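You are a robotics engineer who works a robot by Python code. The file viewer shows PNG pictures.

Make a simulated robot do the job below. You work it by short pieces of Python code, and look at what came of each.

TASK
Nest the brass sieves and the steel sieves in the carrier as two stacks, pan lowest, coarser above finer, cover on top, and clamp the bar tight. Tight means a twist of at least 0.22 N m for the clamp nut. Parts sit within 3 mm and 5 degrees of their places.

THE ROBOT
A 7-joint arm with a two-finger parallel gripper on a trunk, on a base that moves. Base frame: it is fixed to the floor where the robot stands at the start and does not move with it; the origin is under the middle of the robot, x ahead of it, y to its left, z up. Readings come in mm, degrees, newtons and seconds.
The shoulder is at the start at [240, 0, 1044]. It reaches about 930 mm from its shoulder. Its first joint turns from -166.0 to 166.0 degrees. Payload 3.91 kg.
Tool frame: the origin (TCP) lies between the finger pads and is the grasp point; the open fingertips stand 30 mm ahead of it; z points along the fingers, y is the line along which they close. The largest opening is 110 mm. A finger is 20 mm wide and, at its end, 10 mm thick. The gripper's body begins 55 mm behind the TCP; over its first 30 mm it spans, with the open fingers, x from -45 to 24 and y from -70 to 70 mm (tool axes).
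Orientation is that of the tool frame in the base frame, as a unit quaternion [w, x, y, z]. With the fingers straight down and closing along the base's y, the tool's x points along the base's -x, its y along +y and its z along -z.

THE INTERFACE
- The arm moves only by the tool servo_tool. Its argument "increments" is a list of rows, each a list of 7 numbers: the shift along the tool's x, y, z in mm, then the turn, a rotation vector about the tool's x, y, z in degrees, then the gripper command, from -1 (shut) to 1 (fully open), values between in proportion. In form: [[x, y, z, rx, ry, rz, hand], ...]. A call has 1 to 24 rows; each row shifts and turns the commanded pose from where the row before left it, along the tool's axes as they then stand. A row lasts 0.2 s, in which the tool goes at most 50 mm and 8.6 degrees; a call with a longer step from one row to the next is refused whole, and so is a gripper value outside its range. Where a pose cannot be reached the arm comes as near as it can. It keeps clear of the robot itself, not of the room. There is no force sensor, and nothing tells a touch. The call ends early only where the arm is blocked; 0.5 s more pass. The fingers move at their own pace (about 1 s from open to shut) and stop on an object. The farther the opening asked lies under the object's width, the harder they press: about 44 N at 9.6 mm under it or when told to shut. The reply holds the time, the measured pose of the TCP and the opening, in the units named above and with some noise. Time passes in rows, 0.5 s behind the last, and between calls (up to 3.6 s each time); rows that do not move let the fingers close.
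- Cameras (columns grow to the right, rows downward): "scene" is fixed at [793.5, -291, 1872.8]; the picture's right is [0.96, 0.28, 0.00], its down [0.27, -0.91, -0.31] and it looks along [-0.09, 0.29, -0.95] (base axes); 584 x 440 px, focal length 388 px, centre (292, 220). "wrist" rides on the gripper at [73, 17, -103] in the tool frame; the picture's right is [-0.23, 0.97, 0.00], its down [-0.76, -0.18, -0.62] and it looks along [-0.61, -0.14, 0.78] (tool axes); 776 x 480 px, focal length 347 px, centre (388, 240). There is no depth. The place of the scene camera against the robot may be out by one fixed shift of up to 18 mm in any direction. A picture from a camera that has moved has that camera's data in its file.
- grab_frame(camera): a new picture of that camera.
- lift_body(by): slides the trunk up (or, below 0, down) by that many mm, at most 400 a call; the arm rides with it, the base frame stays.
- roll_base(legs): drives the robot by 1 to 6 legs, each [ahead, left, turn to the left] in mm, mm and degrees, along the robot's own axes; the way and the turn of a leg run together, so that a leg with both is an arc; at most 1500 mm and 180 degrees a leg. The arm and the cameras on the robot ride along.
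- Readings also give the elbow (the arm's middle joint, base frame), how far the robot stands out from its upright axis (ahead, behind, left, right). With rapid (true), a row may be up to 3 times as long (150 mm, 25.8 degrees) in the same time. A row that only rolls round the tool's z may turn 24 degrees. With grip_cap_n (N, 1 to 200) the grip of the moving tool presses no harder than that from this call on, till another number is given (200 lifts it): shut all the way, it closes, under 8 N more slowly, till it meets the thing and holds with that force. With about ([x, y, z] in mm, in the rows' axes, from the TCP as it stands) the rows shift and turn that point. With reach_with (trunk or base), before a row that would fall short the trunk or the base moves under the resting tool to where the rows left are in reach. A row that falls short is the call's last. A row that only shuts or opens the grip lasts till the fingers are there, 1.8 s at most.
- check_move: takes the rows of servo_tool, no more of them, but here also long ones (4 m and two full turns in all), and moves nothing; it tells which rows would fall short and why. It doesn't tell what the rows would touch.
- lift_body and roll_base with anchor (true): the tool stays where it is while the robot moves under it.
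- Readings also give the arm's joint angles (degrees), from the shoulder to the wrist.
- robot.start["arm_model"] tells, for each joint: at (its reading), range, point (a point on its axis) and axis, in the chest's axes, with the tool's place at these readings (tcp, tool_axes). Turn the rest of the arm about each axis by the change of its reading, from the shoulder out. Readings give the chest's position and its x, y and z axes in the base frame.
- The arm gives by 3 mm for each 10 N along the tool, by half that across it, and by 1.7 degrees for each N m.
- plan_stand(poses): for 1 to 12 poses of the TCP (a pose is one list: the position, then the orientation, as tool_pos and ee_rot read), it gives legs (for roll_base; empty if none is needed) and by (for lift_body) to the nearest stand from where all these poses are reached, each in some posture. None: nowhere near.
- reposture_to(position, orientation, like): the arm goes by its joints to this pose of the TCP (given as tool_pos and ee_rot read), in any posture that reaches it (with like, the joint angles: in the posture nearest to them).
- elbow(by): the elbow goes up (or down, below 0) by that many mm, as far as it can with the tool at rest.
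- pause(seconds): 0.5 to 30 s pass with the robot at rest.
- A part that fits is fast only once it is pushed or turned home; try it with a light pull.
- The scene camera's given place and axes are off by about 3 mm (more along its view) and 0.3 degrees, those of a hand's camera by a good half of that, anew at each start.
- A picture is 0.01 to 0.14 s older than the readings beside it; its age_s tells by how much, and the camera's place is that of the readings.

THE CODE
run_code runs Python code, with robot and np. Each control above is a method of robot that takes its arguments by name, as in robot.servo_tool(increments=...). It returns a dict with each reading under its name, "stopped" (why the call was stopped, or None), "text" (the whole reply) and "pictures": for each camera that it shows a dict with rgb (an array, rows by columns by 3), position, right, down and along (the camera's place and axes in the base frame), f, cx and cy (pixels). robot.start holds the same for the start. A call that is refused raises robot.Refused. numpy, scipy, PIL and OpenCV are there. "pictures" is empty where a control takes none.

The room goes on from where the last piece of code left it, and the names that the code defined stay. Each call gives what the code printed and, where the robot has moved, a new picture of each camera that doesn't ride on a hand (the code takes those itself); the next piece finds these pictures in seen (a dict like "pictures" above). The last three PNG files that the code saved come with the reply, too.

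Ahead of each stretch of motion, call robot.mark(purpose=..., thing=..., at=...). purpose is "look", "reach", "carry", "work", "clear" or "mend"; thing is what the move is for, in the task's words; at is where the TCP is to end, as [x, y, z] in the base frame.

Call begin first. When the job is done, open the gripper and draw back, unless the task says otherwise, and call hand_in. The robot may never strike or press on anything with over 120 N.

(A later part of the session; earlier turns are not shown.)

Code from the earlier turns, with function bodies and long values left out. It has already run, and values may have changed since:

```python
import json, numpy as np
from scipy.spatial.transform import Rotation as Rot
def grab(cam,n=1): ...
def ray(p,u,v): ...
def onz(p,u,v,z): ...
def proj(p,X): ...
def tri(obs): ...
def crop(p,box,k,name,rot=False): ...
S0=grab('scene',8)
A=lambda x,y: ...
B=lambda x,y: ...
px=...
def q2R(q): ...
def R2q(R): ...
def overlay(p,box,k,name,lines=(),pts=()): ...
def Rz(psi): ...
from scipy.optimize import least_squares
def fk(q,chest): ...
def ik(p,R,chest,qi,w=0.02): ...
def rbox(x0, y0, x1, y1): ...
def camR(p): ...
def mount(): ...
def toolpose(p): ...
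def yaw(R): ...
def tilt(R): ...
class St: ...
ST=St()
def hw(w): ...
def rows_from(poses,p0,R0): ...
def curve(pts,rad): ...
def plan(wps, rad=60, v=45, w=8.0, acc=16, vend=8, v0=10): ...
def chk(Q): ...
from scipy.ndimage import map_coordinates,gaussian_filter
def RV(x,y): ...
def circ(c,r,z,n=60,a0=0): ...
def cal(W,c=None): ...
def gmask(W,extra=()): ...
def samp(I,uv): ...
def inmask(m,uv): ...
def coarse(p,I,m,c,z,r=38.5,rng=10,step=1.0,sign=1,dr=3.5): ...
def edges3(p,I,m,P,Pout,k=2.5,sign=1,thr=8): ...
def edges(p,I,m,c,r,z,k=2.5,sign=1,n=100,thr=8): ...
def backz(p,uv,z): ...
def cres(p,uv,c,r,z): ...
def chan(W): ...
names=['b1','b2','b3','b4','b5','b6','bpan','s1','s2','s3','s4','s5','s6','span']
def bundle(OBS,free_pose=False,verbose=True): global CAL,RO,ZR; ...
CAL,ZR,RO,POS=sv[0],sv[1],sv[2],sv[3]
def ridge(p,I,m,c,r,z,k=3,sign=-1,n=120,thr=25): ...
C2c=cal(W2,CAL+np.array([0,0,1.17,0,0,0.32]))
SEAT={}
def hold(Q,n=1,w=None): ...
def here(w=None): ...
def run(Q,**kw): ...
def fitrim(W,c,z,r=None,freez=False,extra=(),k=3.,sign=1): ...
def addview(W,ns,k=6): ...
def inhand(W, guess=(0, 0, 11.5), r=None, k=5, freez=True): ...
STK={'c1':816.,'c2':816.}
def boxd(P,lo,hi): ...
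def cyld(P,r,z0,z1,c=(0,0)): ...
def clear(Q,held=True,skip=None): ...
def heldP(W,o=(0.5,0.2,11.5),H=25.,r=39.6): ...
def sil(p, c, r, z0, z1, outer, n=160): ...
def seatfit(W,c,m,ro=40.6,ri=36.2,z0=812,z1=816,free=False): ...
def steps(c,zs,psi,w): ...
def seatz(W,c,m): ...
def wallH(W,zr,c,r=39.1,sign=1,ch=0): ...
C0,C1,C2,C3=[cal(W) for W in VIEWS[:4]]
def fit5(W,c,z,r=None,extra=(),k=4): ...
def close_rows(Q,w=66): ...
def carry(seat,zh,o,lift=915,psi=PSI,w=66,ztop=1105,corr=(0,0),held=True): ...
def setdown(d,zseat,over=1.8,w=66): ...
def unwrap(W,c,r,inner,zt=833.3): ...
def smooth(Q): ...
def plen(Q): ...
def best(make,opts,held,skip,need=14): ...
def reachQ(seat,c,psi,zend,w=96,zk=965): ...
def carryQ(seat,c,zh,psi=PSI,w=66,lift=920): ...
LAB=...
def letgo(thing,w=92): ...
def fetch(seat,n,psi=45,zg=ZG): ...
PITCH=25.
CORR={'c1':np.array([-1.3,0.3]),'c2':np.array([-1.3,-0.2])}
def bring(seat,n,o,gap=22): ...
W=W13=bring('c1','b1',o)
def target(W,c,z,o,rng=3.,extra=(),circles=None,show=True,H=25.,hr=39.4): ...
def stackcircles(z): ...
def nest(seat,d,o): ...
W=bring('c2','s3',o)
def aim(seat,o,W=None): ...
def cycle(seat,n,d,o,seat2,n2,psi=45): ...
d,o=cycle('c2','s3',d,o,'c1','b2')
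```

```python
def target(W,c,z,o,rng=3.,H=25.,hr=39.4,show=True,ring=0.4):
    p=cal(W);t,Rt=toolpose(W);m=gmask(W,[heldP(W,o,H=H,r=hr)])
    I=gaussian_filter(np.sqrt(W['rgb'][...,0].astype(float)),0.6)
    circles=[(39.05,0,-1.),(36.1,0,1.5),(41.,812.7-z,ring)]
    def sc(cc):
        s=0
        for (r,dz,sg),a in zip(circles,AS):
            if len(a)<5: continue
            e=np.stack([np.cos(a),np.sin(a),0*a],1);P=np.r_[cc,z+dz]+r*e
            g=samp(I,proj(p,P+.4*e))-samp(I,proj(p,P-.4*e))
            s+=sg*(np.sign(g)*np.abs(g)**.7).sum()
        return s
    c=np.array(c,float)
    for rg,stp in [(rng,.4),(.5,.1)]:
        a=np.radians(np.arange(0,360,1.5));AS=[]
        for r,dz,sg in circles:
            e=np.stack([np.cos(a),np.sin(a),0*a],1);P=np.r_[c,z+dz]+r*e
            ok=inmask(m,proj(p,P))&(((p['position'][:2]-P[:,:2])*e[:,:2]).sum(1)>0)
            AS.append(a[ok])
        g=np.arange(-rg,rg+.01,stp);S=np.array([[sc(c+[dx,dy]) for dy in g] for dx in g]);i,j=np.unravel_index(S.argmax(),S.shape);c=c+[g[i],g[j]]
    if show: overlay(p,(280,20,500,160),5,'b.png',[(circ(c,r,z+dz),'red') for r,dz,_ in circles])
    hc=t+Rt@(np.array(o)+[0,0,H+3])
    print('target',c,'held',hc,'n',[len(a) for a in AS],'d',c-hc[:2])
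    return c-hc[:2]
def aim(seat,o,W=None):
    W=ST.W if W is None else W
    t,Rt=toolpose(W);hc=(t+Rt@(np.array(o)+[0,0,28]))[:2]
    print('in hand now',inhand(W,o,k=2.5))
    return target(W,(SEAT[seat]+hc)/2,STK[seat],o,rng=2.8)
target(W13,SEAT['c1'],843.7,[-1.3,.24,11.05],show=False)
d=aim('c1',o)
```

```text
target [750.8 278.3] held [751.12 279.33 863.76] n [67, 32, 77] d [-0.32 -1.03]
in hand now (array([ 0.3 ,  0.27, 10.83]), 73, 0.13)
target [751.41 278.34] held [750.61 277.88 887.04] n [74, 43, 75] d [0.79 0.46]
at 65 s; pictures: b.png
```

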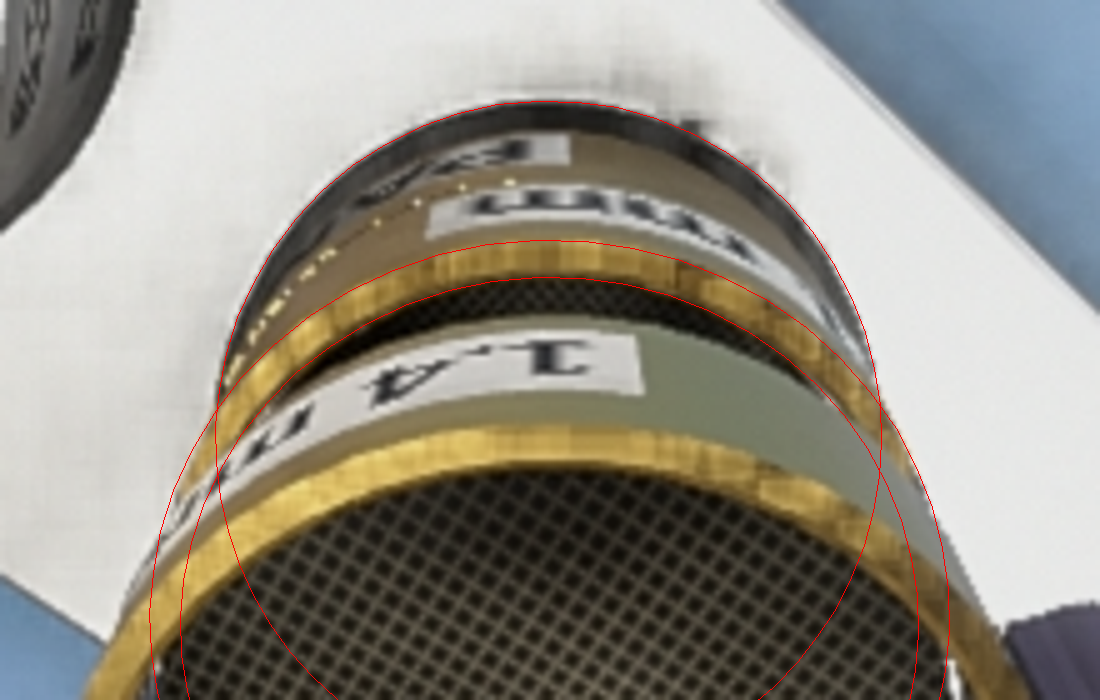

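```python
d,o=cycle('c1','b2',d,o,'c2','s6')
```

```text
cmd [750.32 278.82 902.66] 30.0 is [750.26 279.23 905.26] 29.88 tilt [0.12 0.  ] w 76.8 q [-97.6, 95.9, 101.1, 110.6, 88.5, 77.6, -42.3] elbow [401.6, 316.9, 1185.2] chest z 1155.3 t 66.2
in hand [ 0.37  0.12 10.54] rim z 894.7 892.5 want 893.7 xy [750.63 279.33]
22 (np.float64(17.7), 'box', array([750., 279., 951.])) (1070, 110, 0) lat 1.9 every row is in reach
cmd [1024.04 -239.57  844.7 ] 45.0 is [1026.66 -239.49  844.5 ] 45.11 tilt [ 0.06 -0.15] w 76.4 q [-11.6, 90.2, 108.8, 61.7, 80.6, 73.6, -93.8] elbow [771.1, 0.9, 1149.1] chest z 1154.8 t 72.7
in hand (array([-1.19,  0.23, 10.99]), 86, 0.07)
22 (np.float64(19.1), 'wrist', array([789., 375., 927.])) (1085, 120, 0) every row is in reach
cmd [788.81 375.29 926.69] 30.0 is [790.47 374.42 927.19] 30.15 tilt [-0.26 -0.17] w 76.4 q [-91.7, 96.4, 100.0, 89.3, 83.2, 80.0, -26.7] elbow [437.7, 319.4, 1192.1] chest z 1155.2 t 77.6
in hand now (array([-1.26,  0.29, 11.13]), 48, 0.09)
target [789.44 374.67] held [789.67 373.44 888.2 ] n [71, 42, 76] d [-0.24  1.23]
at 78 s; pictures: scene, c.png, a.png, b.png
```

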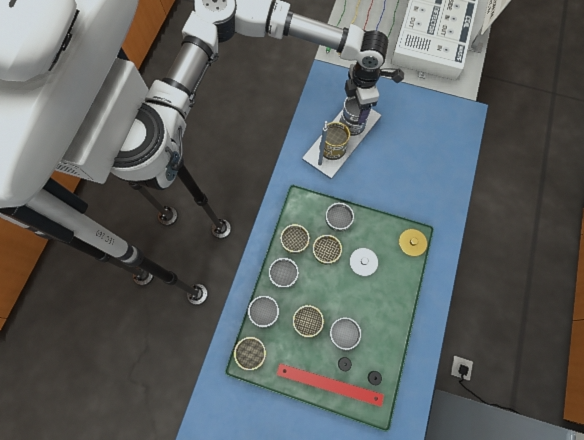

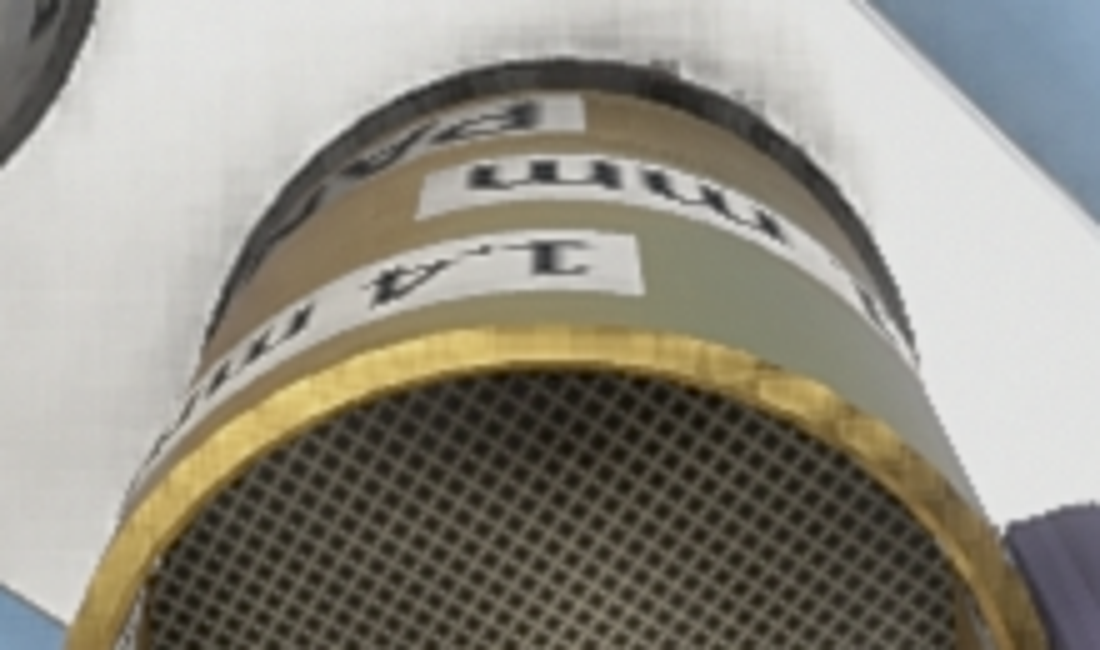

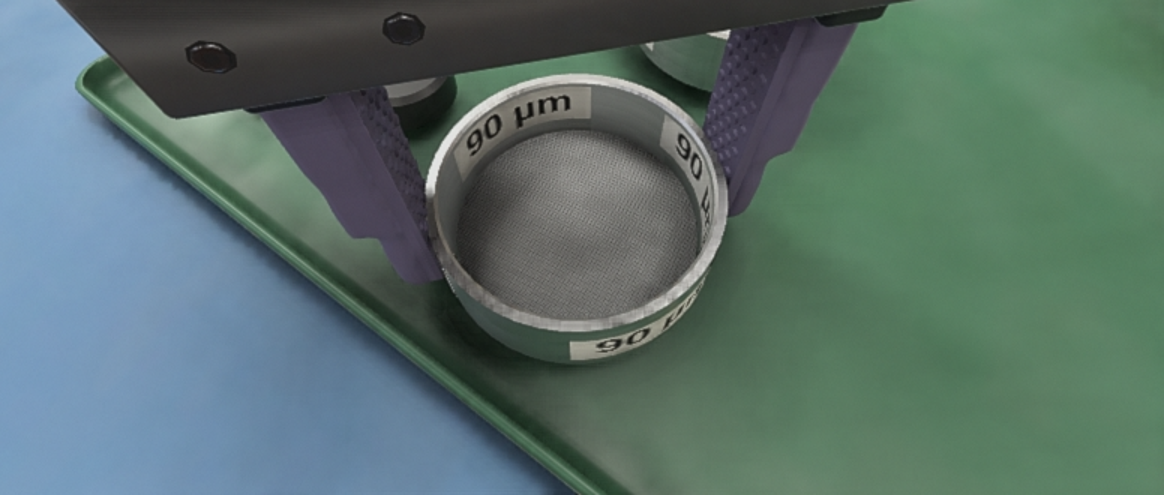

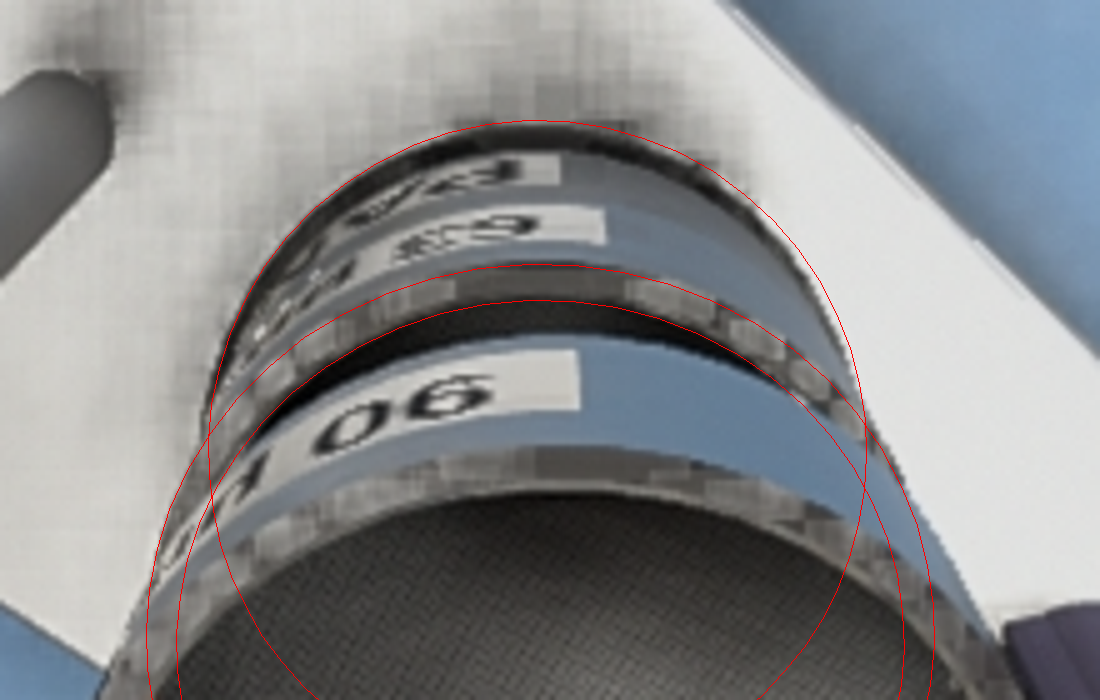

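```python
overlay(C0,(0,280,150,350),9,'a.png',[([[651,-410,z],[657,-200,z]],c) for z,c in [(810,'red'),(815,'yellow')]])
print(tri([(C1,*RV(843,767)),(C2c,*RV(616,692)),(C0,230+512/4-.5,220+152/4-.5)]))
# scene camera: fit its shift from the known sieve places
def sshift(x):
    p=dict(S0);p['position']=S0['position']+x[:3];Rm=Rot.from_rotvec(np.radians(x[3:])).as_matrix()
    for a in ['right','down','along']: p[a]=Rm@S0[a]
    return p
ns=[n for n in names]
s=least_squares(lambda x:np.concatenate([proj(sshift(x),np.r_[POS[n],833.3])-px[n] for n in ns]+[x[3:]/0.3*0.2]),np.zeros(6))
SC=sshift(s.x);print(s.x,np.abs(s.fun).max())
print(tri([(C0,120/7-.5,230+565/7-.5),(SC,*A(134,1066))]))
print('barhole',tri([(C0,763/7-.5,230+898/7-.5),(SC,*px['h1']),(C1,*RV(1080+827/3,400+227/3))]))
print('barhole2',tri([(C3,*RV(107/2.5,440+524/2.5)),(SC,*px['h2'])]))
print('nut2',tri([(C3,*RV(318/2.5,440+569/2.5)),(SC,*A(877,1091))]))
```

```text
(array([667.77, 125.74, 811.12]), [array([0.3, 0.5]), array([-0.2,  0.5]), array([-0.7, -0.4])])
[ -0.72 -14.95  -5.17   0.1   -0.06  -0.27] 0.3209081395138469
(array([ 650.85, -414.67,  810.66]), [array([1.2, 0.3]), array([-0.6,  0.1])])
barhole (array([ 791.75, -368.07,  812.07]), [array([0.4, 0. ]), array([0.1, 0. ]), array([-0.5, -0.2])])
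barhole2 (array([1027.65, -366.22,  812.87]), [array([ 0.7, -0.4]), array([-0.2, -0. ])])
nut2 (array([1013.53, -320.32,  825.05]), [array([ 0.7, -0.4]), array([-0.2, -0. ])])
at 78 s; pictures: a.png
```

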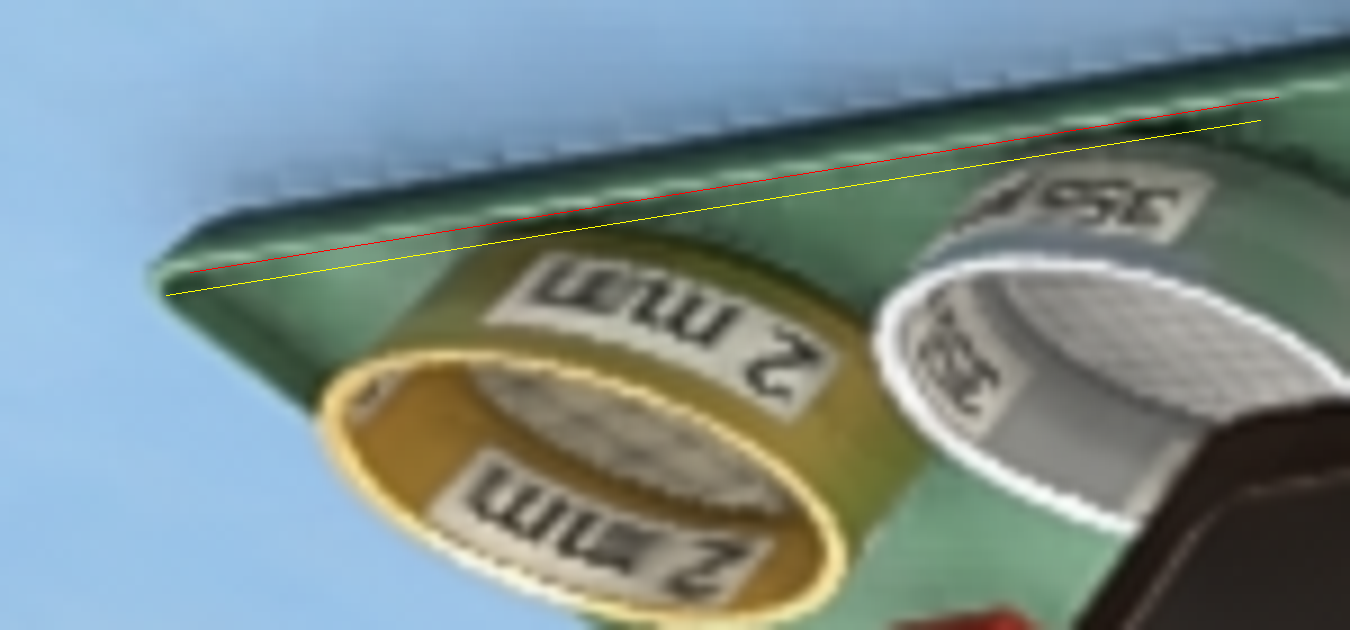

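```python
d,o=cycle('c2','s6',d,o,'c1','b6',psi=32)
```

```text
cmd [788.58 376.52 902.89] 30.0 is [790.9  376.83 905.3 ] 30.18 tilt [-0.06 -0.18] w 76.4 q [-91.4, 94.7, 101.7, 88.6, 84.8, 78.4, -26.5] elbow [439.9, 320.0, 1178.5] chest z 1155.4 t 78.9
in hand [-1.3   0.25 11.15] rim z 894.2 892.9 want 893.7 xy [789.93 375.95]
25 (np.float64(16.6), 'f2', array([ 788.,  158., 1056.])) (1070, 110, 35) lat 2.0 every row is in reach
cmd [ 696.08 -351.13  895.  ] 32.0 is [ 696.89 -351.76  895.28] 31.79 tilt [ 0.   -0.09] w 95.7 q [-9.3, 102.2, 106.4, 119.3, 87.0, 69.9, -139.6] elbow [769.4, -18.7, 1221.3] chest z 1155.6 t 85.0
cmd [ 696.08 -351.13  844.7 ] 32.0 is [ 696.1  -351.06  845.44] 31.77 tilt [ 0.1 -0.1] w 76.9 q [-7.5, 98.2, 112.0, 117.7, 92.8, 66.8, -141.1] elbow [772.2, -27.8, 1194.6] chest z 1155.6 t 86.9
in hand (array([ 0.13,  0.2 , 12.43]), 94, 0.09)
23 (np.float64(14.2), 'held', array([ 756.,  264., 1089.])) (1130, 70, 70) every row is in reach
cmd [749.68 278.41 953.13] 30.0 is [749.37 278.14 951.91] 30.0 tilt [ 0.1 -0.2] w 76.9 q [-99.3, 90.9, 90.7, 111.4, 89.4, 88.9, -42.2] elbow [389.4, 321.2, 1161.7] chest z 1158.1 t 92.2
in hand now (array([ 0.21,  0.3 , 12.45]), 87, 0.08)
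target [751.87 278.95] held [749.73 278.11 911.47] n [76, 60, 74] d [2.13 0.85]
at 92 s; pictures: scene, c.png, a.png, b.png
```

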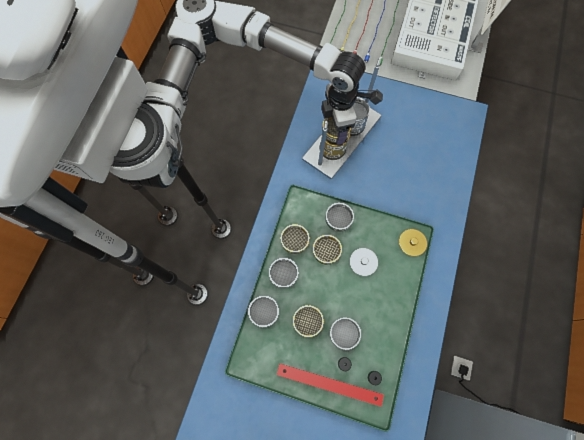

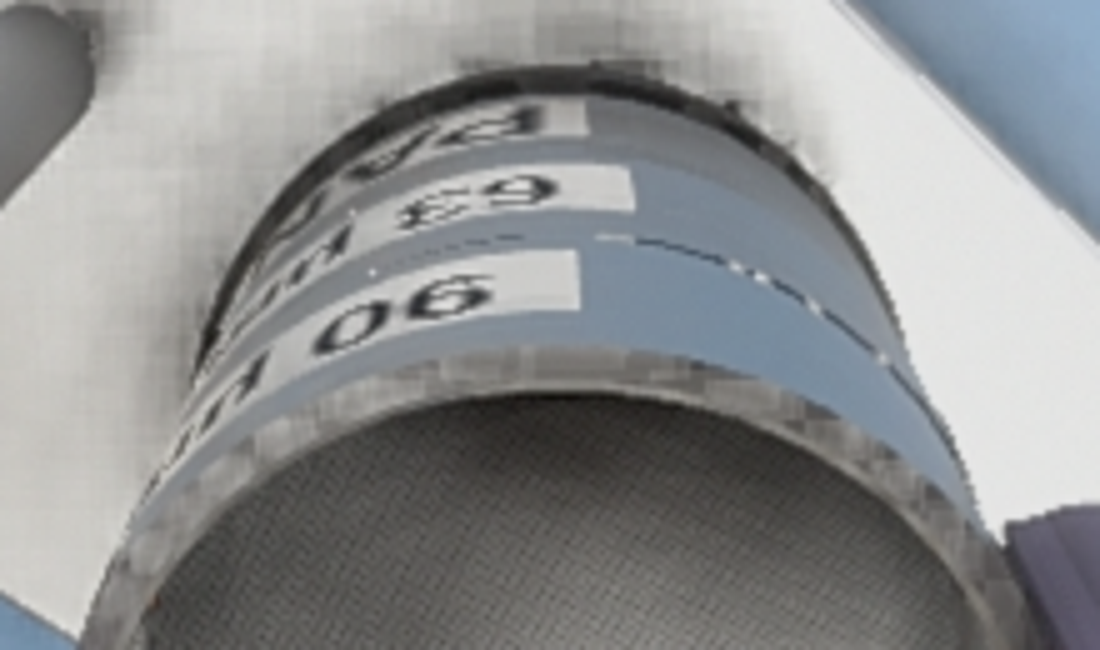

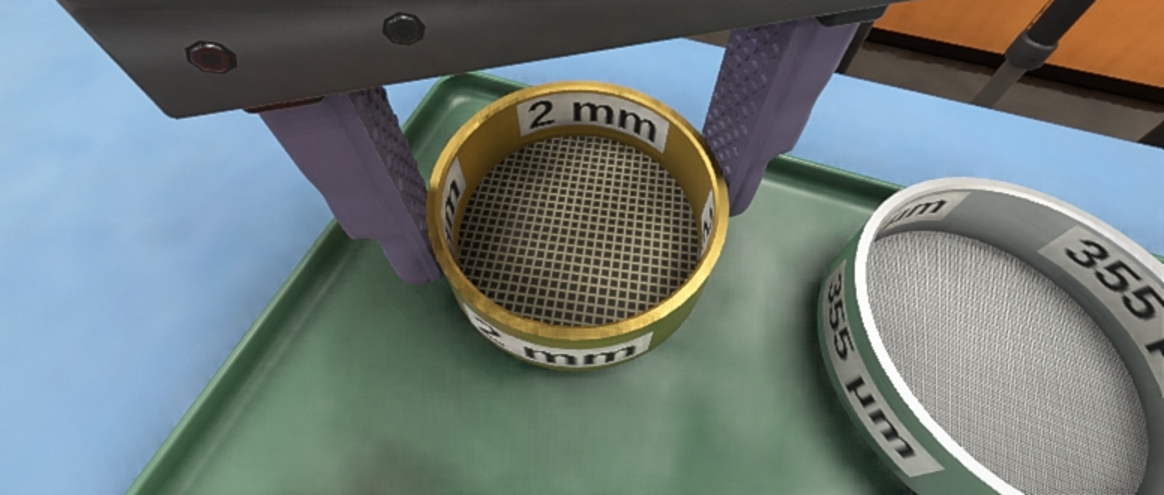

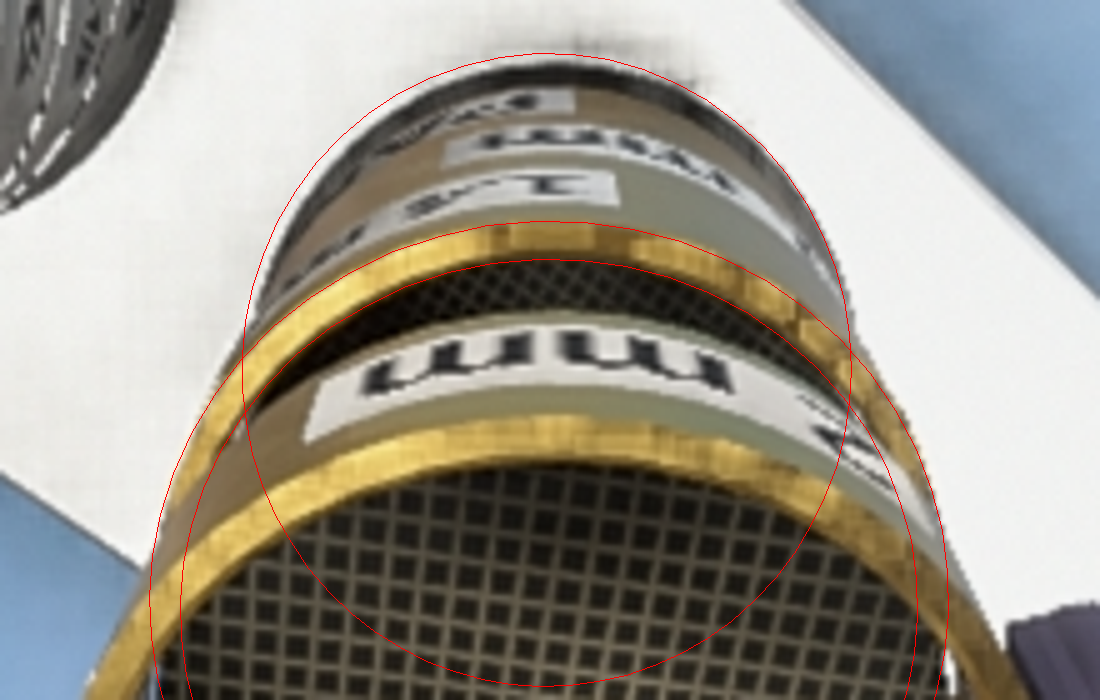

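```python
def aim(seat,o,W=None,**kw):
    W=ST.W if W is None else W
    t,Rt=toolpose(W);hc=(t+Rt@(np.array(o)+[0,0,28]))[:2]
    if not kw: print('in hand now',inhand(W,o,k=2.5))
    dz=t[2]-(t[2]+ST.p[2]+ST.r['tool_pos'][2])/3
    d=target(W,(SEAT[seat]+hc)/2,STK[seat]+dz,o,rng=2.8,ring=0.15,**kw)
    # where the seat ring is: lean the aim a little toward it, so the stack stays upright
    x,n,res=seatfit(W,SEAT[seat],gmask(W,[heldP(W,o,**({'H':kw['H']} if kw else {})),circ(hc+d,39.3,STK[seat])]),41.,36.2,812.7+dz,817.7+dz)
    lean=hc+d-x[:2];print('lean of the top rim',lean,n,res)
    if res<0.3 and np.linalg.norm(lean)<3: d=d-lean*min(0.4,0.35/max(np.linalg.norm(lean),1e-6))
    print('use',d);return d
d=aim('c1',o)
assert np.linalg.norm(d-[1.7,0.6])<0.7
d,o=cycle('c1','b6',d,o,'c2','s5')
```

```text
in hand now (array([ 0.21,  0.3 , 12.45]), 87, 0.08)
target [751.97 278.85] held [749.73 278.11 911.47] n [76, 61, 74] d [2.23 0.75]
lean of the top rim [0.87 1.15] [50, 10, 35] 0.13
use [2.02 0.47]
cmd [751.71 278.88 929.33] 30.0 is [751.98 279.78 930.75] 29.99 tilt [0.17 0.01] w 76.9 q [-98.7, 89.5, 93.0, 110.7, 91.6, 87.4, -42.2] elbow [393.3, 320.6, 1154.9] chest z 1158.2 t 93.5
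in hand [ 0.22  0.28 12.43] rim z 918.3 919.3 want 918.7 xy [752.3  279.69]
20 (np.float64(17.4), 'box', array([752., 279., 929.])) (1070, 110, 35) lat 2.1 every row is in reach
cmd [ 916.11 -237.57  844.7 ] 45.0 is [ 914.67 -238.85  845.97] 45.04 tilt [ 0.04 -0.18] w 76.8 q [-23.9, 90.2, 104.8, 92.4, 90.6, 75.2, -113.7] elbow [756.9, 74.0, 1142.3] chest z 1149.8 t 99.7
in hand (array([ 1.42,  0.24, 12.01]), 104, 0.11)
21 (np.float64(21.9), 'wrist', array([787., 374., 953.])) (1085, 120, 0) every row is in reach
cmd [786.55 374.   952.71] 30.0 is [785.69 375.23 954.01] 29.93 tilt [-0.01 -0.4 ] w 76.6 q [-93.4, 92.9, 91.5, 90.1, 87.0, 88.1, -26.6] elbow [428.1, 321.6, 1164.2] chest z 1148.7 t 104.4
in hand now (array([ 1.5 ,  0.32, 12.57]), 72, 0.07)
target [788.36 375.21] held [787.32 375.72 914.01] n [72, 42, 73] d [ 1.04 -0.51]
lean of the top rim [0.25 0.85] [50, 12, 1, 31] 0.15
use [ 0.94 -0.85]
at 104 s; pictures: scene, c.png, a.png, b.png
```

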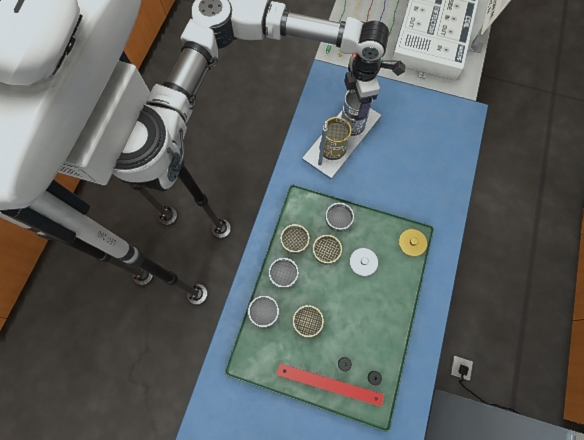

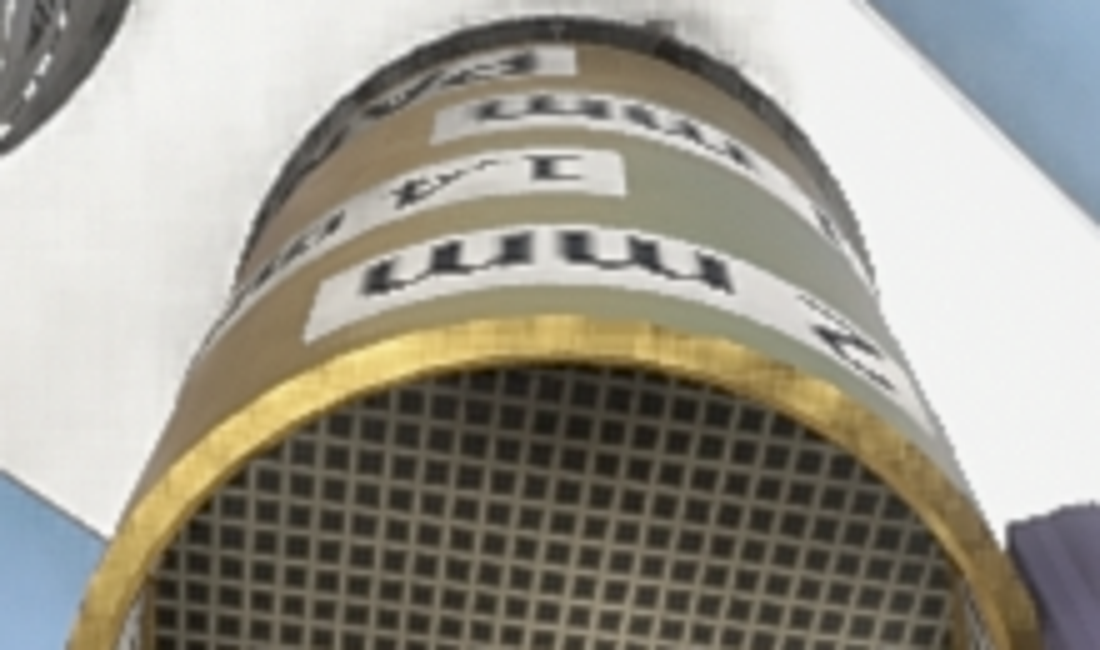

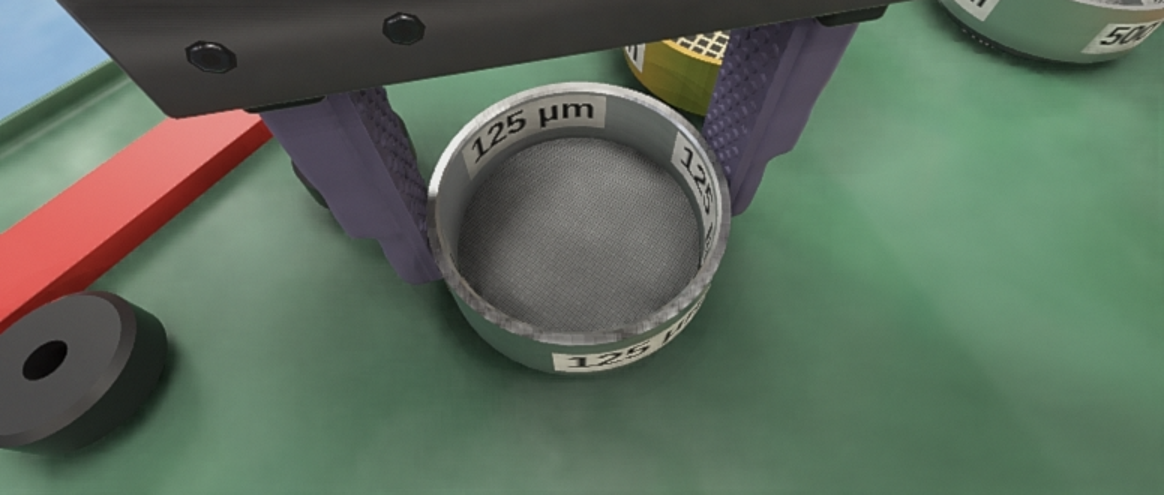

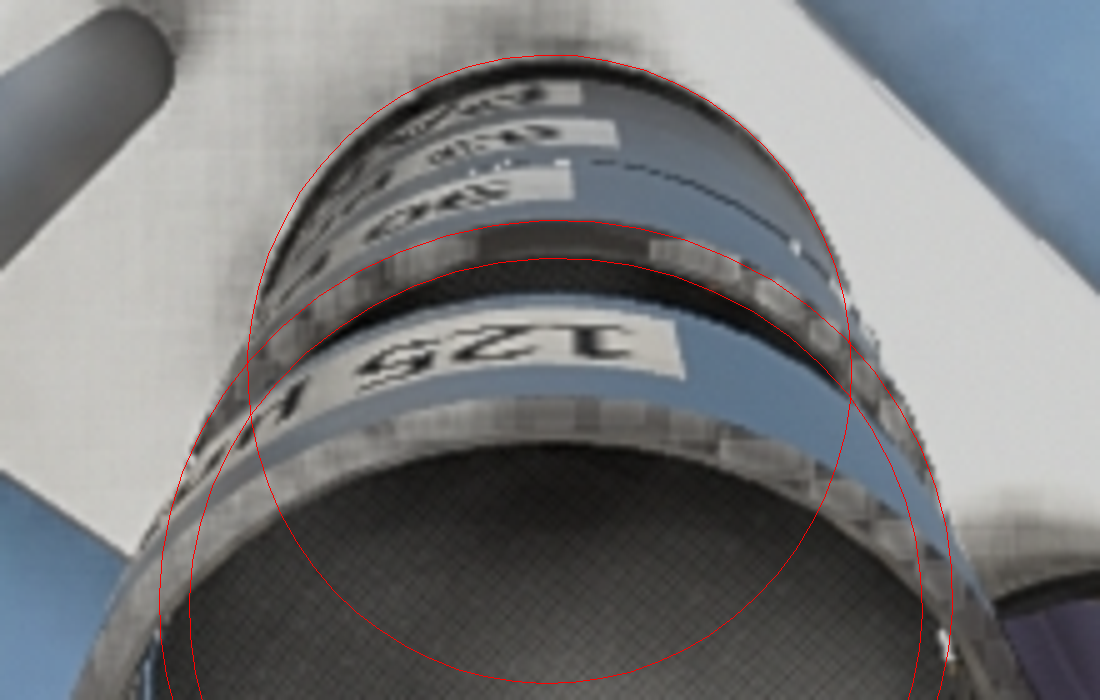

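```python
o[2]=12.4
d,o=cycle('c2','s5',d,o,'c1','b3')
```

```text
cmd [787.49 373.15 929.3 ] 30.0 is [786.27 373.83 932.27] 29.88 tilt [ 0.01 -0.34] w 76.6 q [-93.0, 91.4, 93.2, 90.1, 88.6, 86.5, -27.0] elbow [428.9, 320.7, 1156.4] chest z 1148.7 t 105.7
in hand [ 1.52  0.31 12.55] rim z 919.7 919.3 want 918.7 xy [787.82 374.32]
18 (np.float64(21.8), 'f2', array([ 799.,  162., 1041.])) (1070, 110, 70) lat 1.8 every row is in reach
cmd [722.07 -30.98 844.7 ] 45.0 is [722.65 -32.09 846.43] 44.86 tilt [ 0.07 -0.29] w 76.8 q [-68.2, 93.9, 111.0, 137.7, 103.4, 73.0, -115.8] elbow [578.2, 283.4, 1163.9] chest z 1151.0 t 111.1
in hand (array([-0.53,  0.25, 11.61]), 90, 0.07)
17 (np.float64(15.0), 'held', array([ 756.,  266., 1087.])) (1130, 70, 70) every row is in reach
cmd [750.23 278.78 977.31] 30.0 is [750.17 278.13 977.91] 29.97 tilt [ 0.07 -0.21] w 76.8 q [-99.2, 94.8, 88.5, 111.0, 85.0, 89.6, -41.8] elbow [389.3, 319.3, 1180.6] chest z 1149.9 t 114.9
in hand now (array([-0.47,  0.27, 11.73]), 80, 0.1)
target [752.1  278.45] held [749.99 277.7  938.3 ] n [77, 62, 74] d [2.1  0.75]
lean of the top rim [1.49 1.51] [51, 15, 3, 33] 0.21
use [1.86 0.5 ]
at 115 s; pictures: scene, c.png, a.png, b.png
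```

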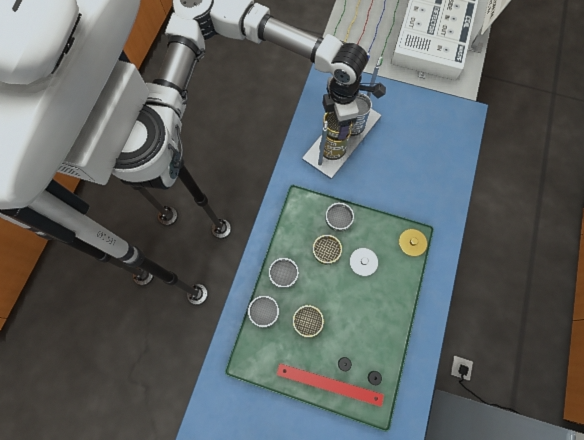

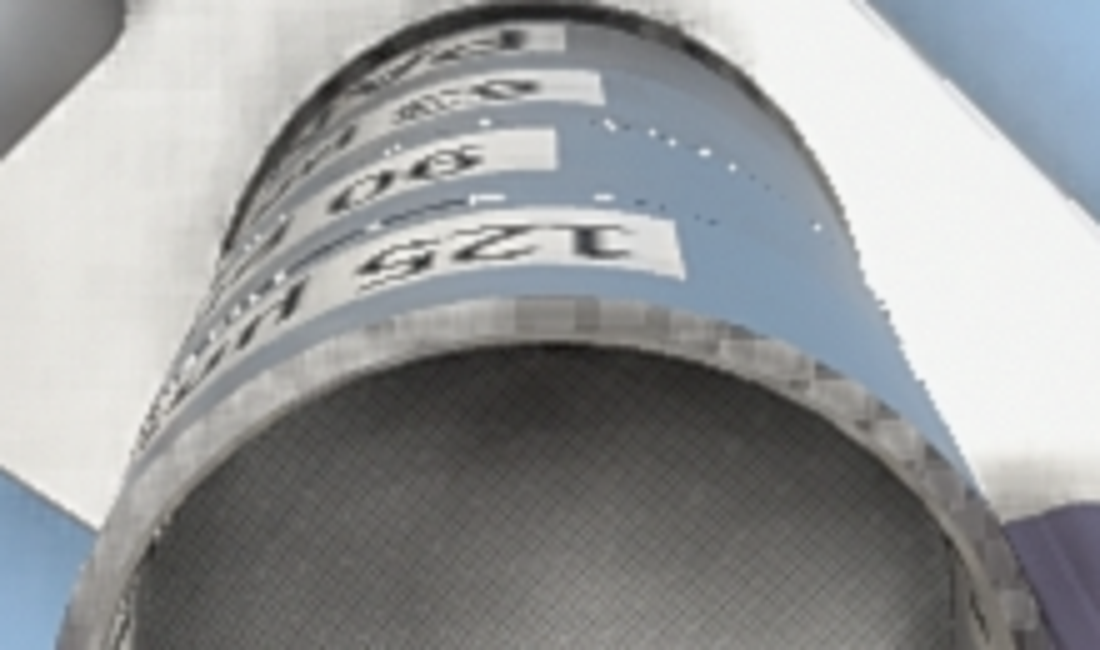

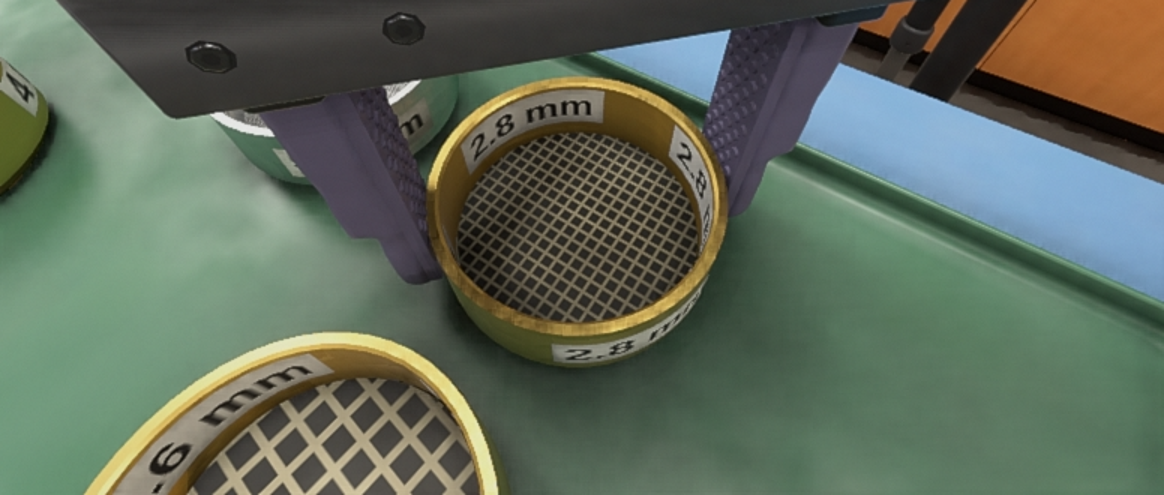

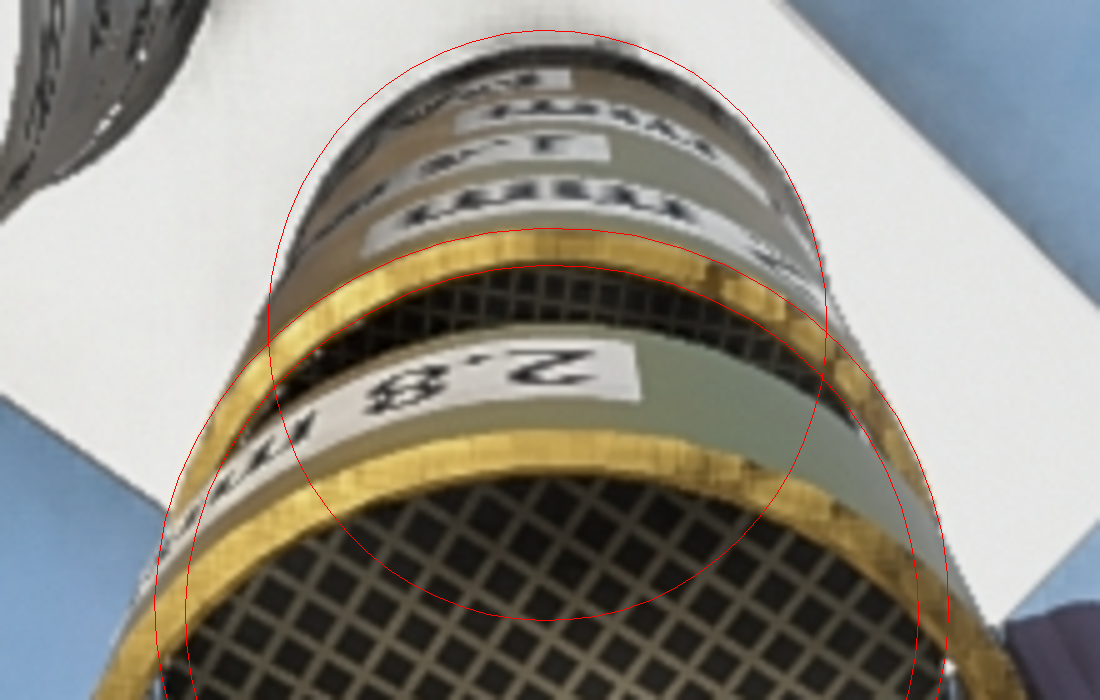

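```python
ST.lean=np.array([1.49,1.51])
def setdown(d,zseat,over=1.8,w=66):
    c=ST.p[:2]+d;z0=ST.p[2];ln=np.linalg.norm(ST.lean)
    sh=-ST.lean*min(1.0,1.7/max(ln,1e-6)) if ln>0.7 else np.zeros(2)
    rows=[[*c,z,ST.psi,w] for z in [zseat+11,zseat+6.5,zseat+3] if z<z0-1]+[[*(c+sh*.3),zseat+.5,ST.psi,w],[*(c+sh),zseat-.3,ST.psi,w],[*(c+sh),zseat-over,ST.psi,w]]
    return run(np.array(rows,float))
def aim(seat,o,W=None,**kw):
    W=ST.W if W is None else W
    t,Rt=toolpose(W);hc=(t+Rt@(np.array(o)+[0,0,28]))[:2]
    if not kw: print('in hand now',inhand(W,o,k=2.5))
    dz=t[2]-(t[2]+ST.p[2]+ST.r['tool_pos'][2])/3
    d=target(W,(SEAT[seat]+hc)/2,STK[seat]+dz,o,rng=2.8,ring=0.1,**kw)
    x,n,res=seatfit(W,SEAT[seat],gmask(W,[heldP(W,o,**({'H':kw['H']} if kw else {})),circ(hc+d,39.3,STK[seat])]),41.,36.2,812.7+dz,817.7+dz)
    lean=hc+d-x[:2];print('lean of the top rim',lean,n,res);ST.lean=np.zeros(2)
    if res<0.3 and np.linalg.norm(lean)<3.5: d=d-lean*min(0.4,0.35/max(np.linalg.norm(lean),1e-6));ST.lean=lean*0.9
    print('use',d);return d
CORR['c1']=np.array([-0.3,0.3]);CORR['c2']=np.array([-0.8,-0.2])
d,o=cycle('c1','b3',d,o,'c2','s1')
```

```text
cmd [750.89 278.08 953.51] 30.0 is [752.26 276.65 955.97] 29.87 tilt [ 0.01 -0.34] w 76.8 q [-99.0, 93.3, 90.8, 111.2, 87.2, 87.8, -42.1] elbow [392.1, 319.8, 1173.9] chest z 1149.9 t 116.4
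in hand [-0.46  0.27 11.72] rim z 944.3 943.3 want 943.7 xy [752.07 276.19]
14 (np.float64(16.8), 'box', array([751., 278., 954.])) (1070, 60, 35) lat 1.3 every row is in reach
cmd [825.17  66.32 844.7 ] 45.0 is [825.82  66.87 846.88] 45.19 tilt [ 0.19 -0.26] w 76.8 q [-72.0, 90.1, 105.4, 116.6, 97.2, 76.1, -90.8] elbow [557.4, 290.7, 1140.2] chest z 1149.7 t 121.1
in hand (array([-2.19,  0.28, 12.45]), 87, 0.09)
15 (np.float64(19.9), 'held', array([ 790.,  376., 1032.])) (1085, 120, 0) every row is in reach
cmd [790.15 375.84 978.15] 30.0 is [790.28 374.57 980.3 ] 29.87 tilt [ 0.08 -0.29] w 76.8 q [-92.5, 95.0, 90.2, 88.9, 85.0, 89.9, -26.4] elbow [432.1, 321.6, 1179.9] chest z 1151.0 t 124.5
in hand now (array([-2.18,  0.22, 12.54]), 49, 0.08)
target [790.07 373.1 ] held [788.73 373.3  939.84] n [74, 57, 76] d [ 1.33 -0.2 ]
lean of the top rim [ 0.66 -0.29] [52, 18, 4, 32] 0.19
use [ 1.07 -0.08]
at 125 s; pictures: scene, c.png, a.png, b.png
```

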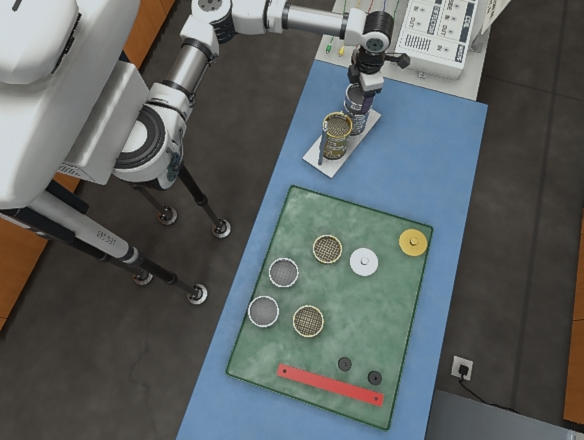

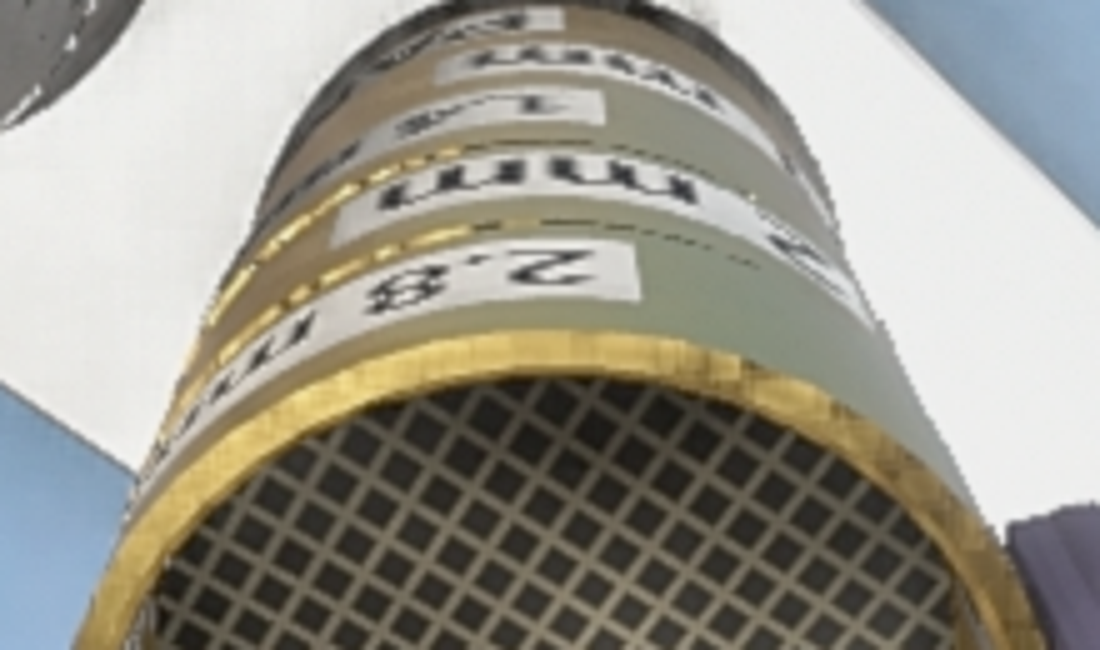

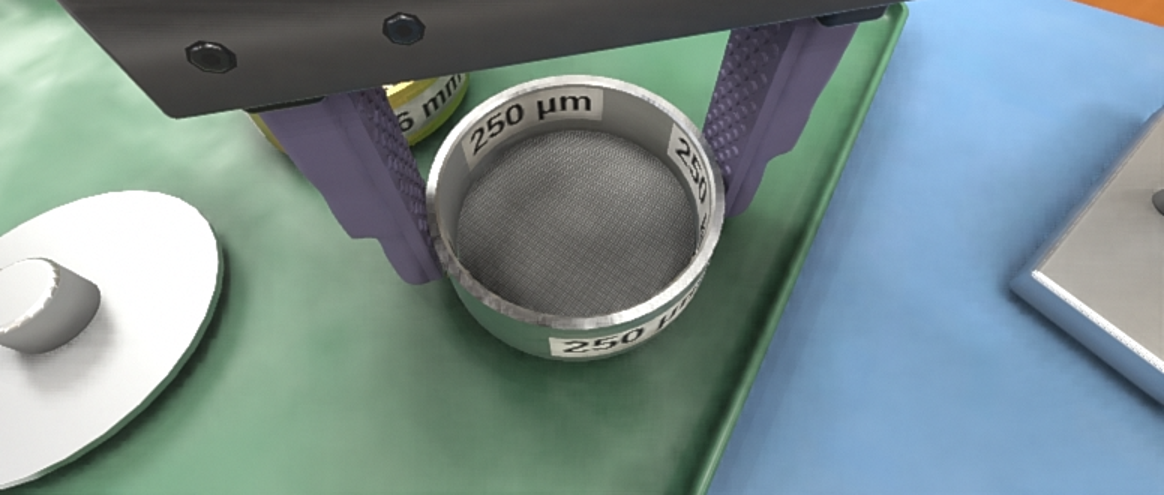

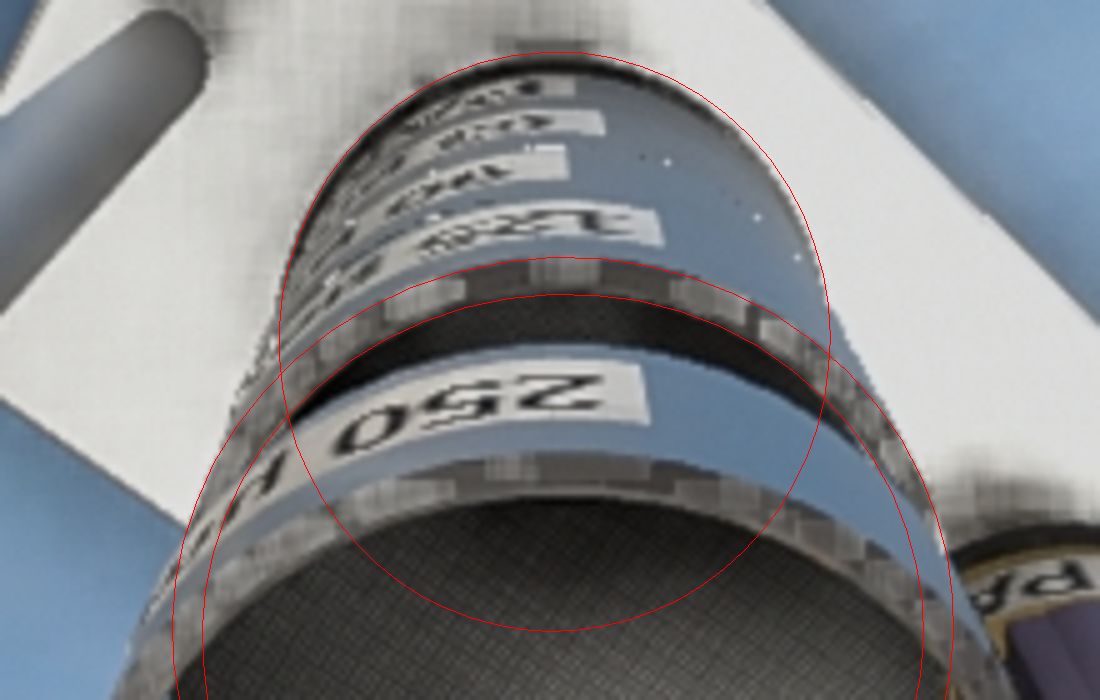

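```python
d,o=cycle('c2','s1',d,o,'c1','b5',psi=38)
```

```text
cmd [791.22 375.75 954.35] 30.0 is [791.15 376.82 956.76] 29.92 tilt [ 0.2  -0.21] w 76.8 q [-92.4, 93.3, 91.9, 88.9, 86.6, 88.1, -26.4] elbow [433.5, 320.7, 1171.8] chest z 1151.1 t 125.9
in hand [-2.2   0.28 12.63] rim z 944.1 943.7 want 943.7 xy [789.42 375.53]
21 (np.float64(18.8), 'wrist', array([791., 376., 954.])) (1070, 110, 0) lat 2.0 every row is in reach
cmd [ 815.94 -234.21  844.7 ] 38.0 is [ 816.5  -234.68  846.06] 37.82 tilt [ 0.2  -0.19] w 76.8 q [-28.5, 94.2, 108.3, 112.4, 93.2, 71.6, -121.6] elbow [745.5, 99.7, 1167.5] chest z 1152.1 t 132.2
in hand (array([-0.5 ,  0.24, 11.77]), 87, 0.11)
19 (np.float64(14.2), 'held', array([ 764.,  260., 1087.])) (1115, 70, 70) every row is in reach
cmd [ 751.22  278.76 1002.47] 30.0 is [ 752.77  277.93 1004.55] 30.3 tilt [ 0.02 -0.36] w 76.8 q [-99.1, 96.7, 85.7, 110.3, 82.2, 91.4, -41.9] elbow [394.8, 320.1, 1194.5] chest z 1149.2 t 136.5
in hand now (array([-0.39,  0.3 , 11.69]), 83, 0.09)
target [752.15 277.34] held [752.7  277.48 964.77] n [68, 31, 76] d [-0.55 -0.14]
lean of the top rim [0.16 0.03] [52, 23, 7, 44] 0.28
use [-0.61 -0.15]
at 136 s; pictures: scene, c.png, a.png, b.png
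```

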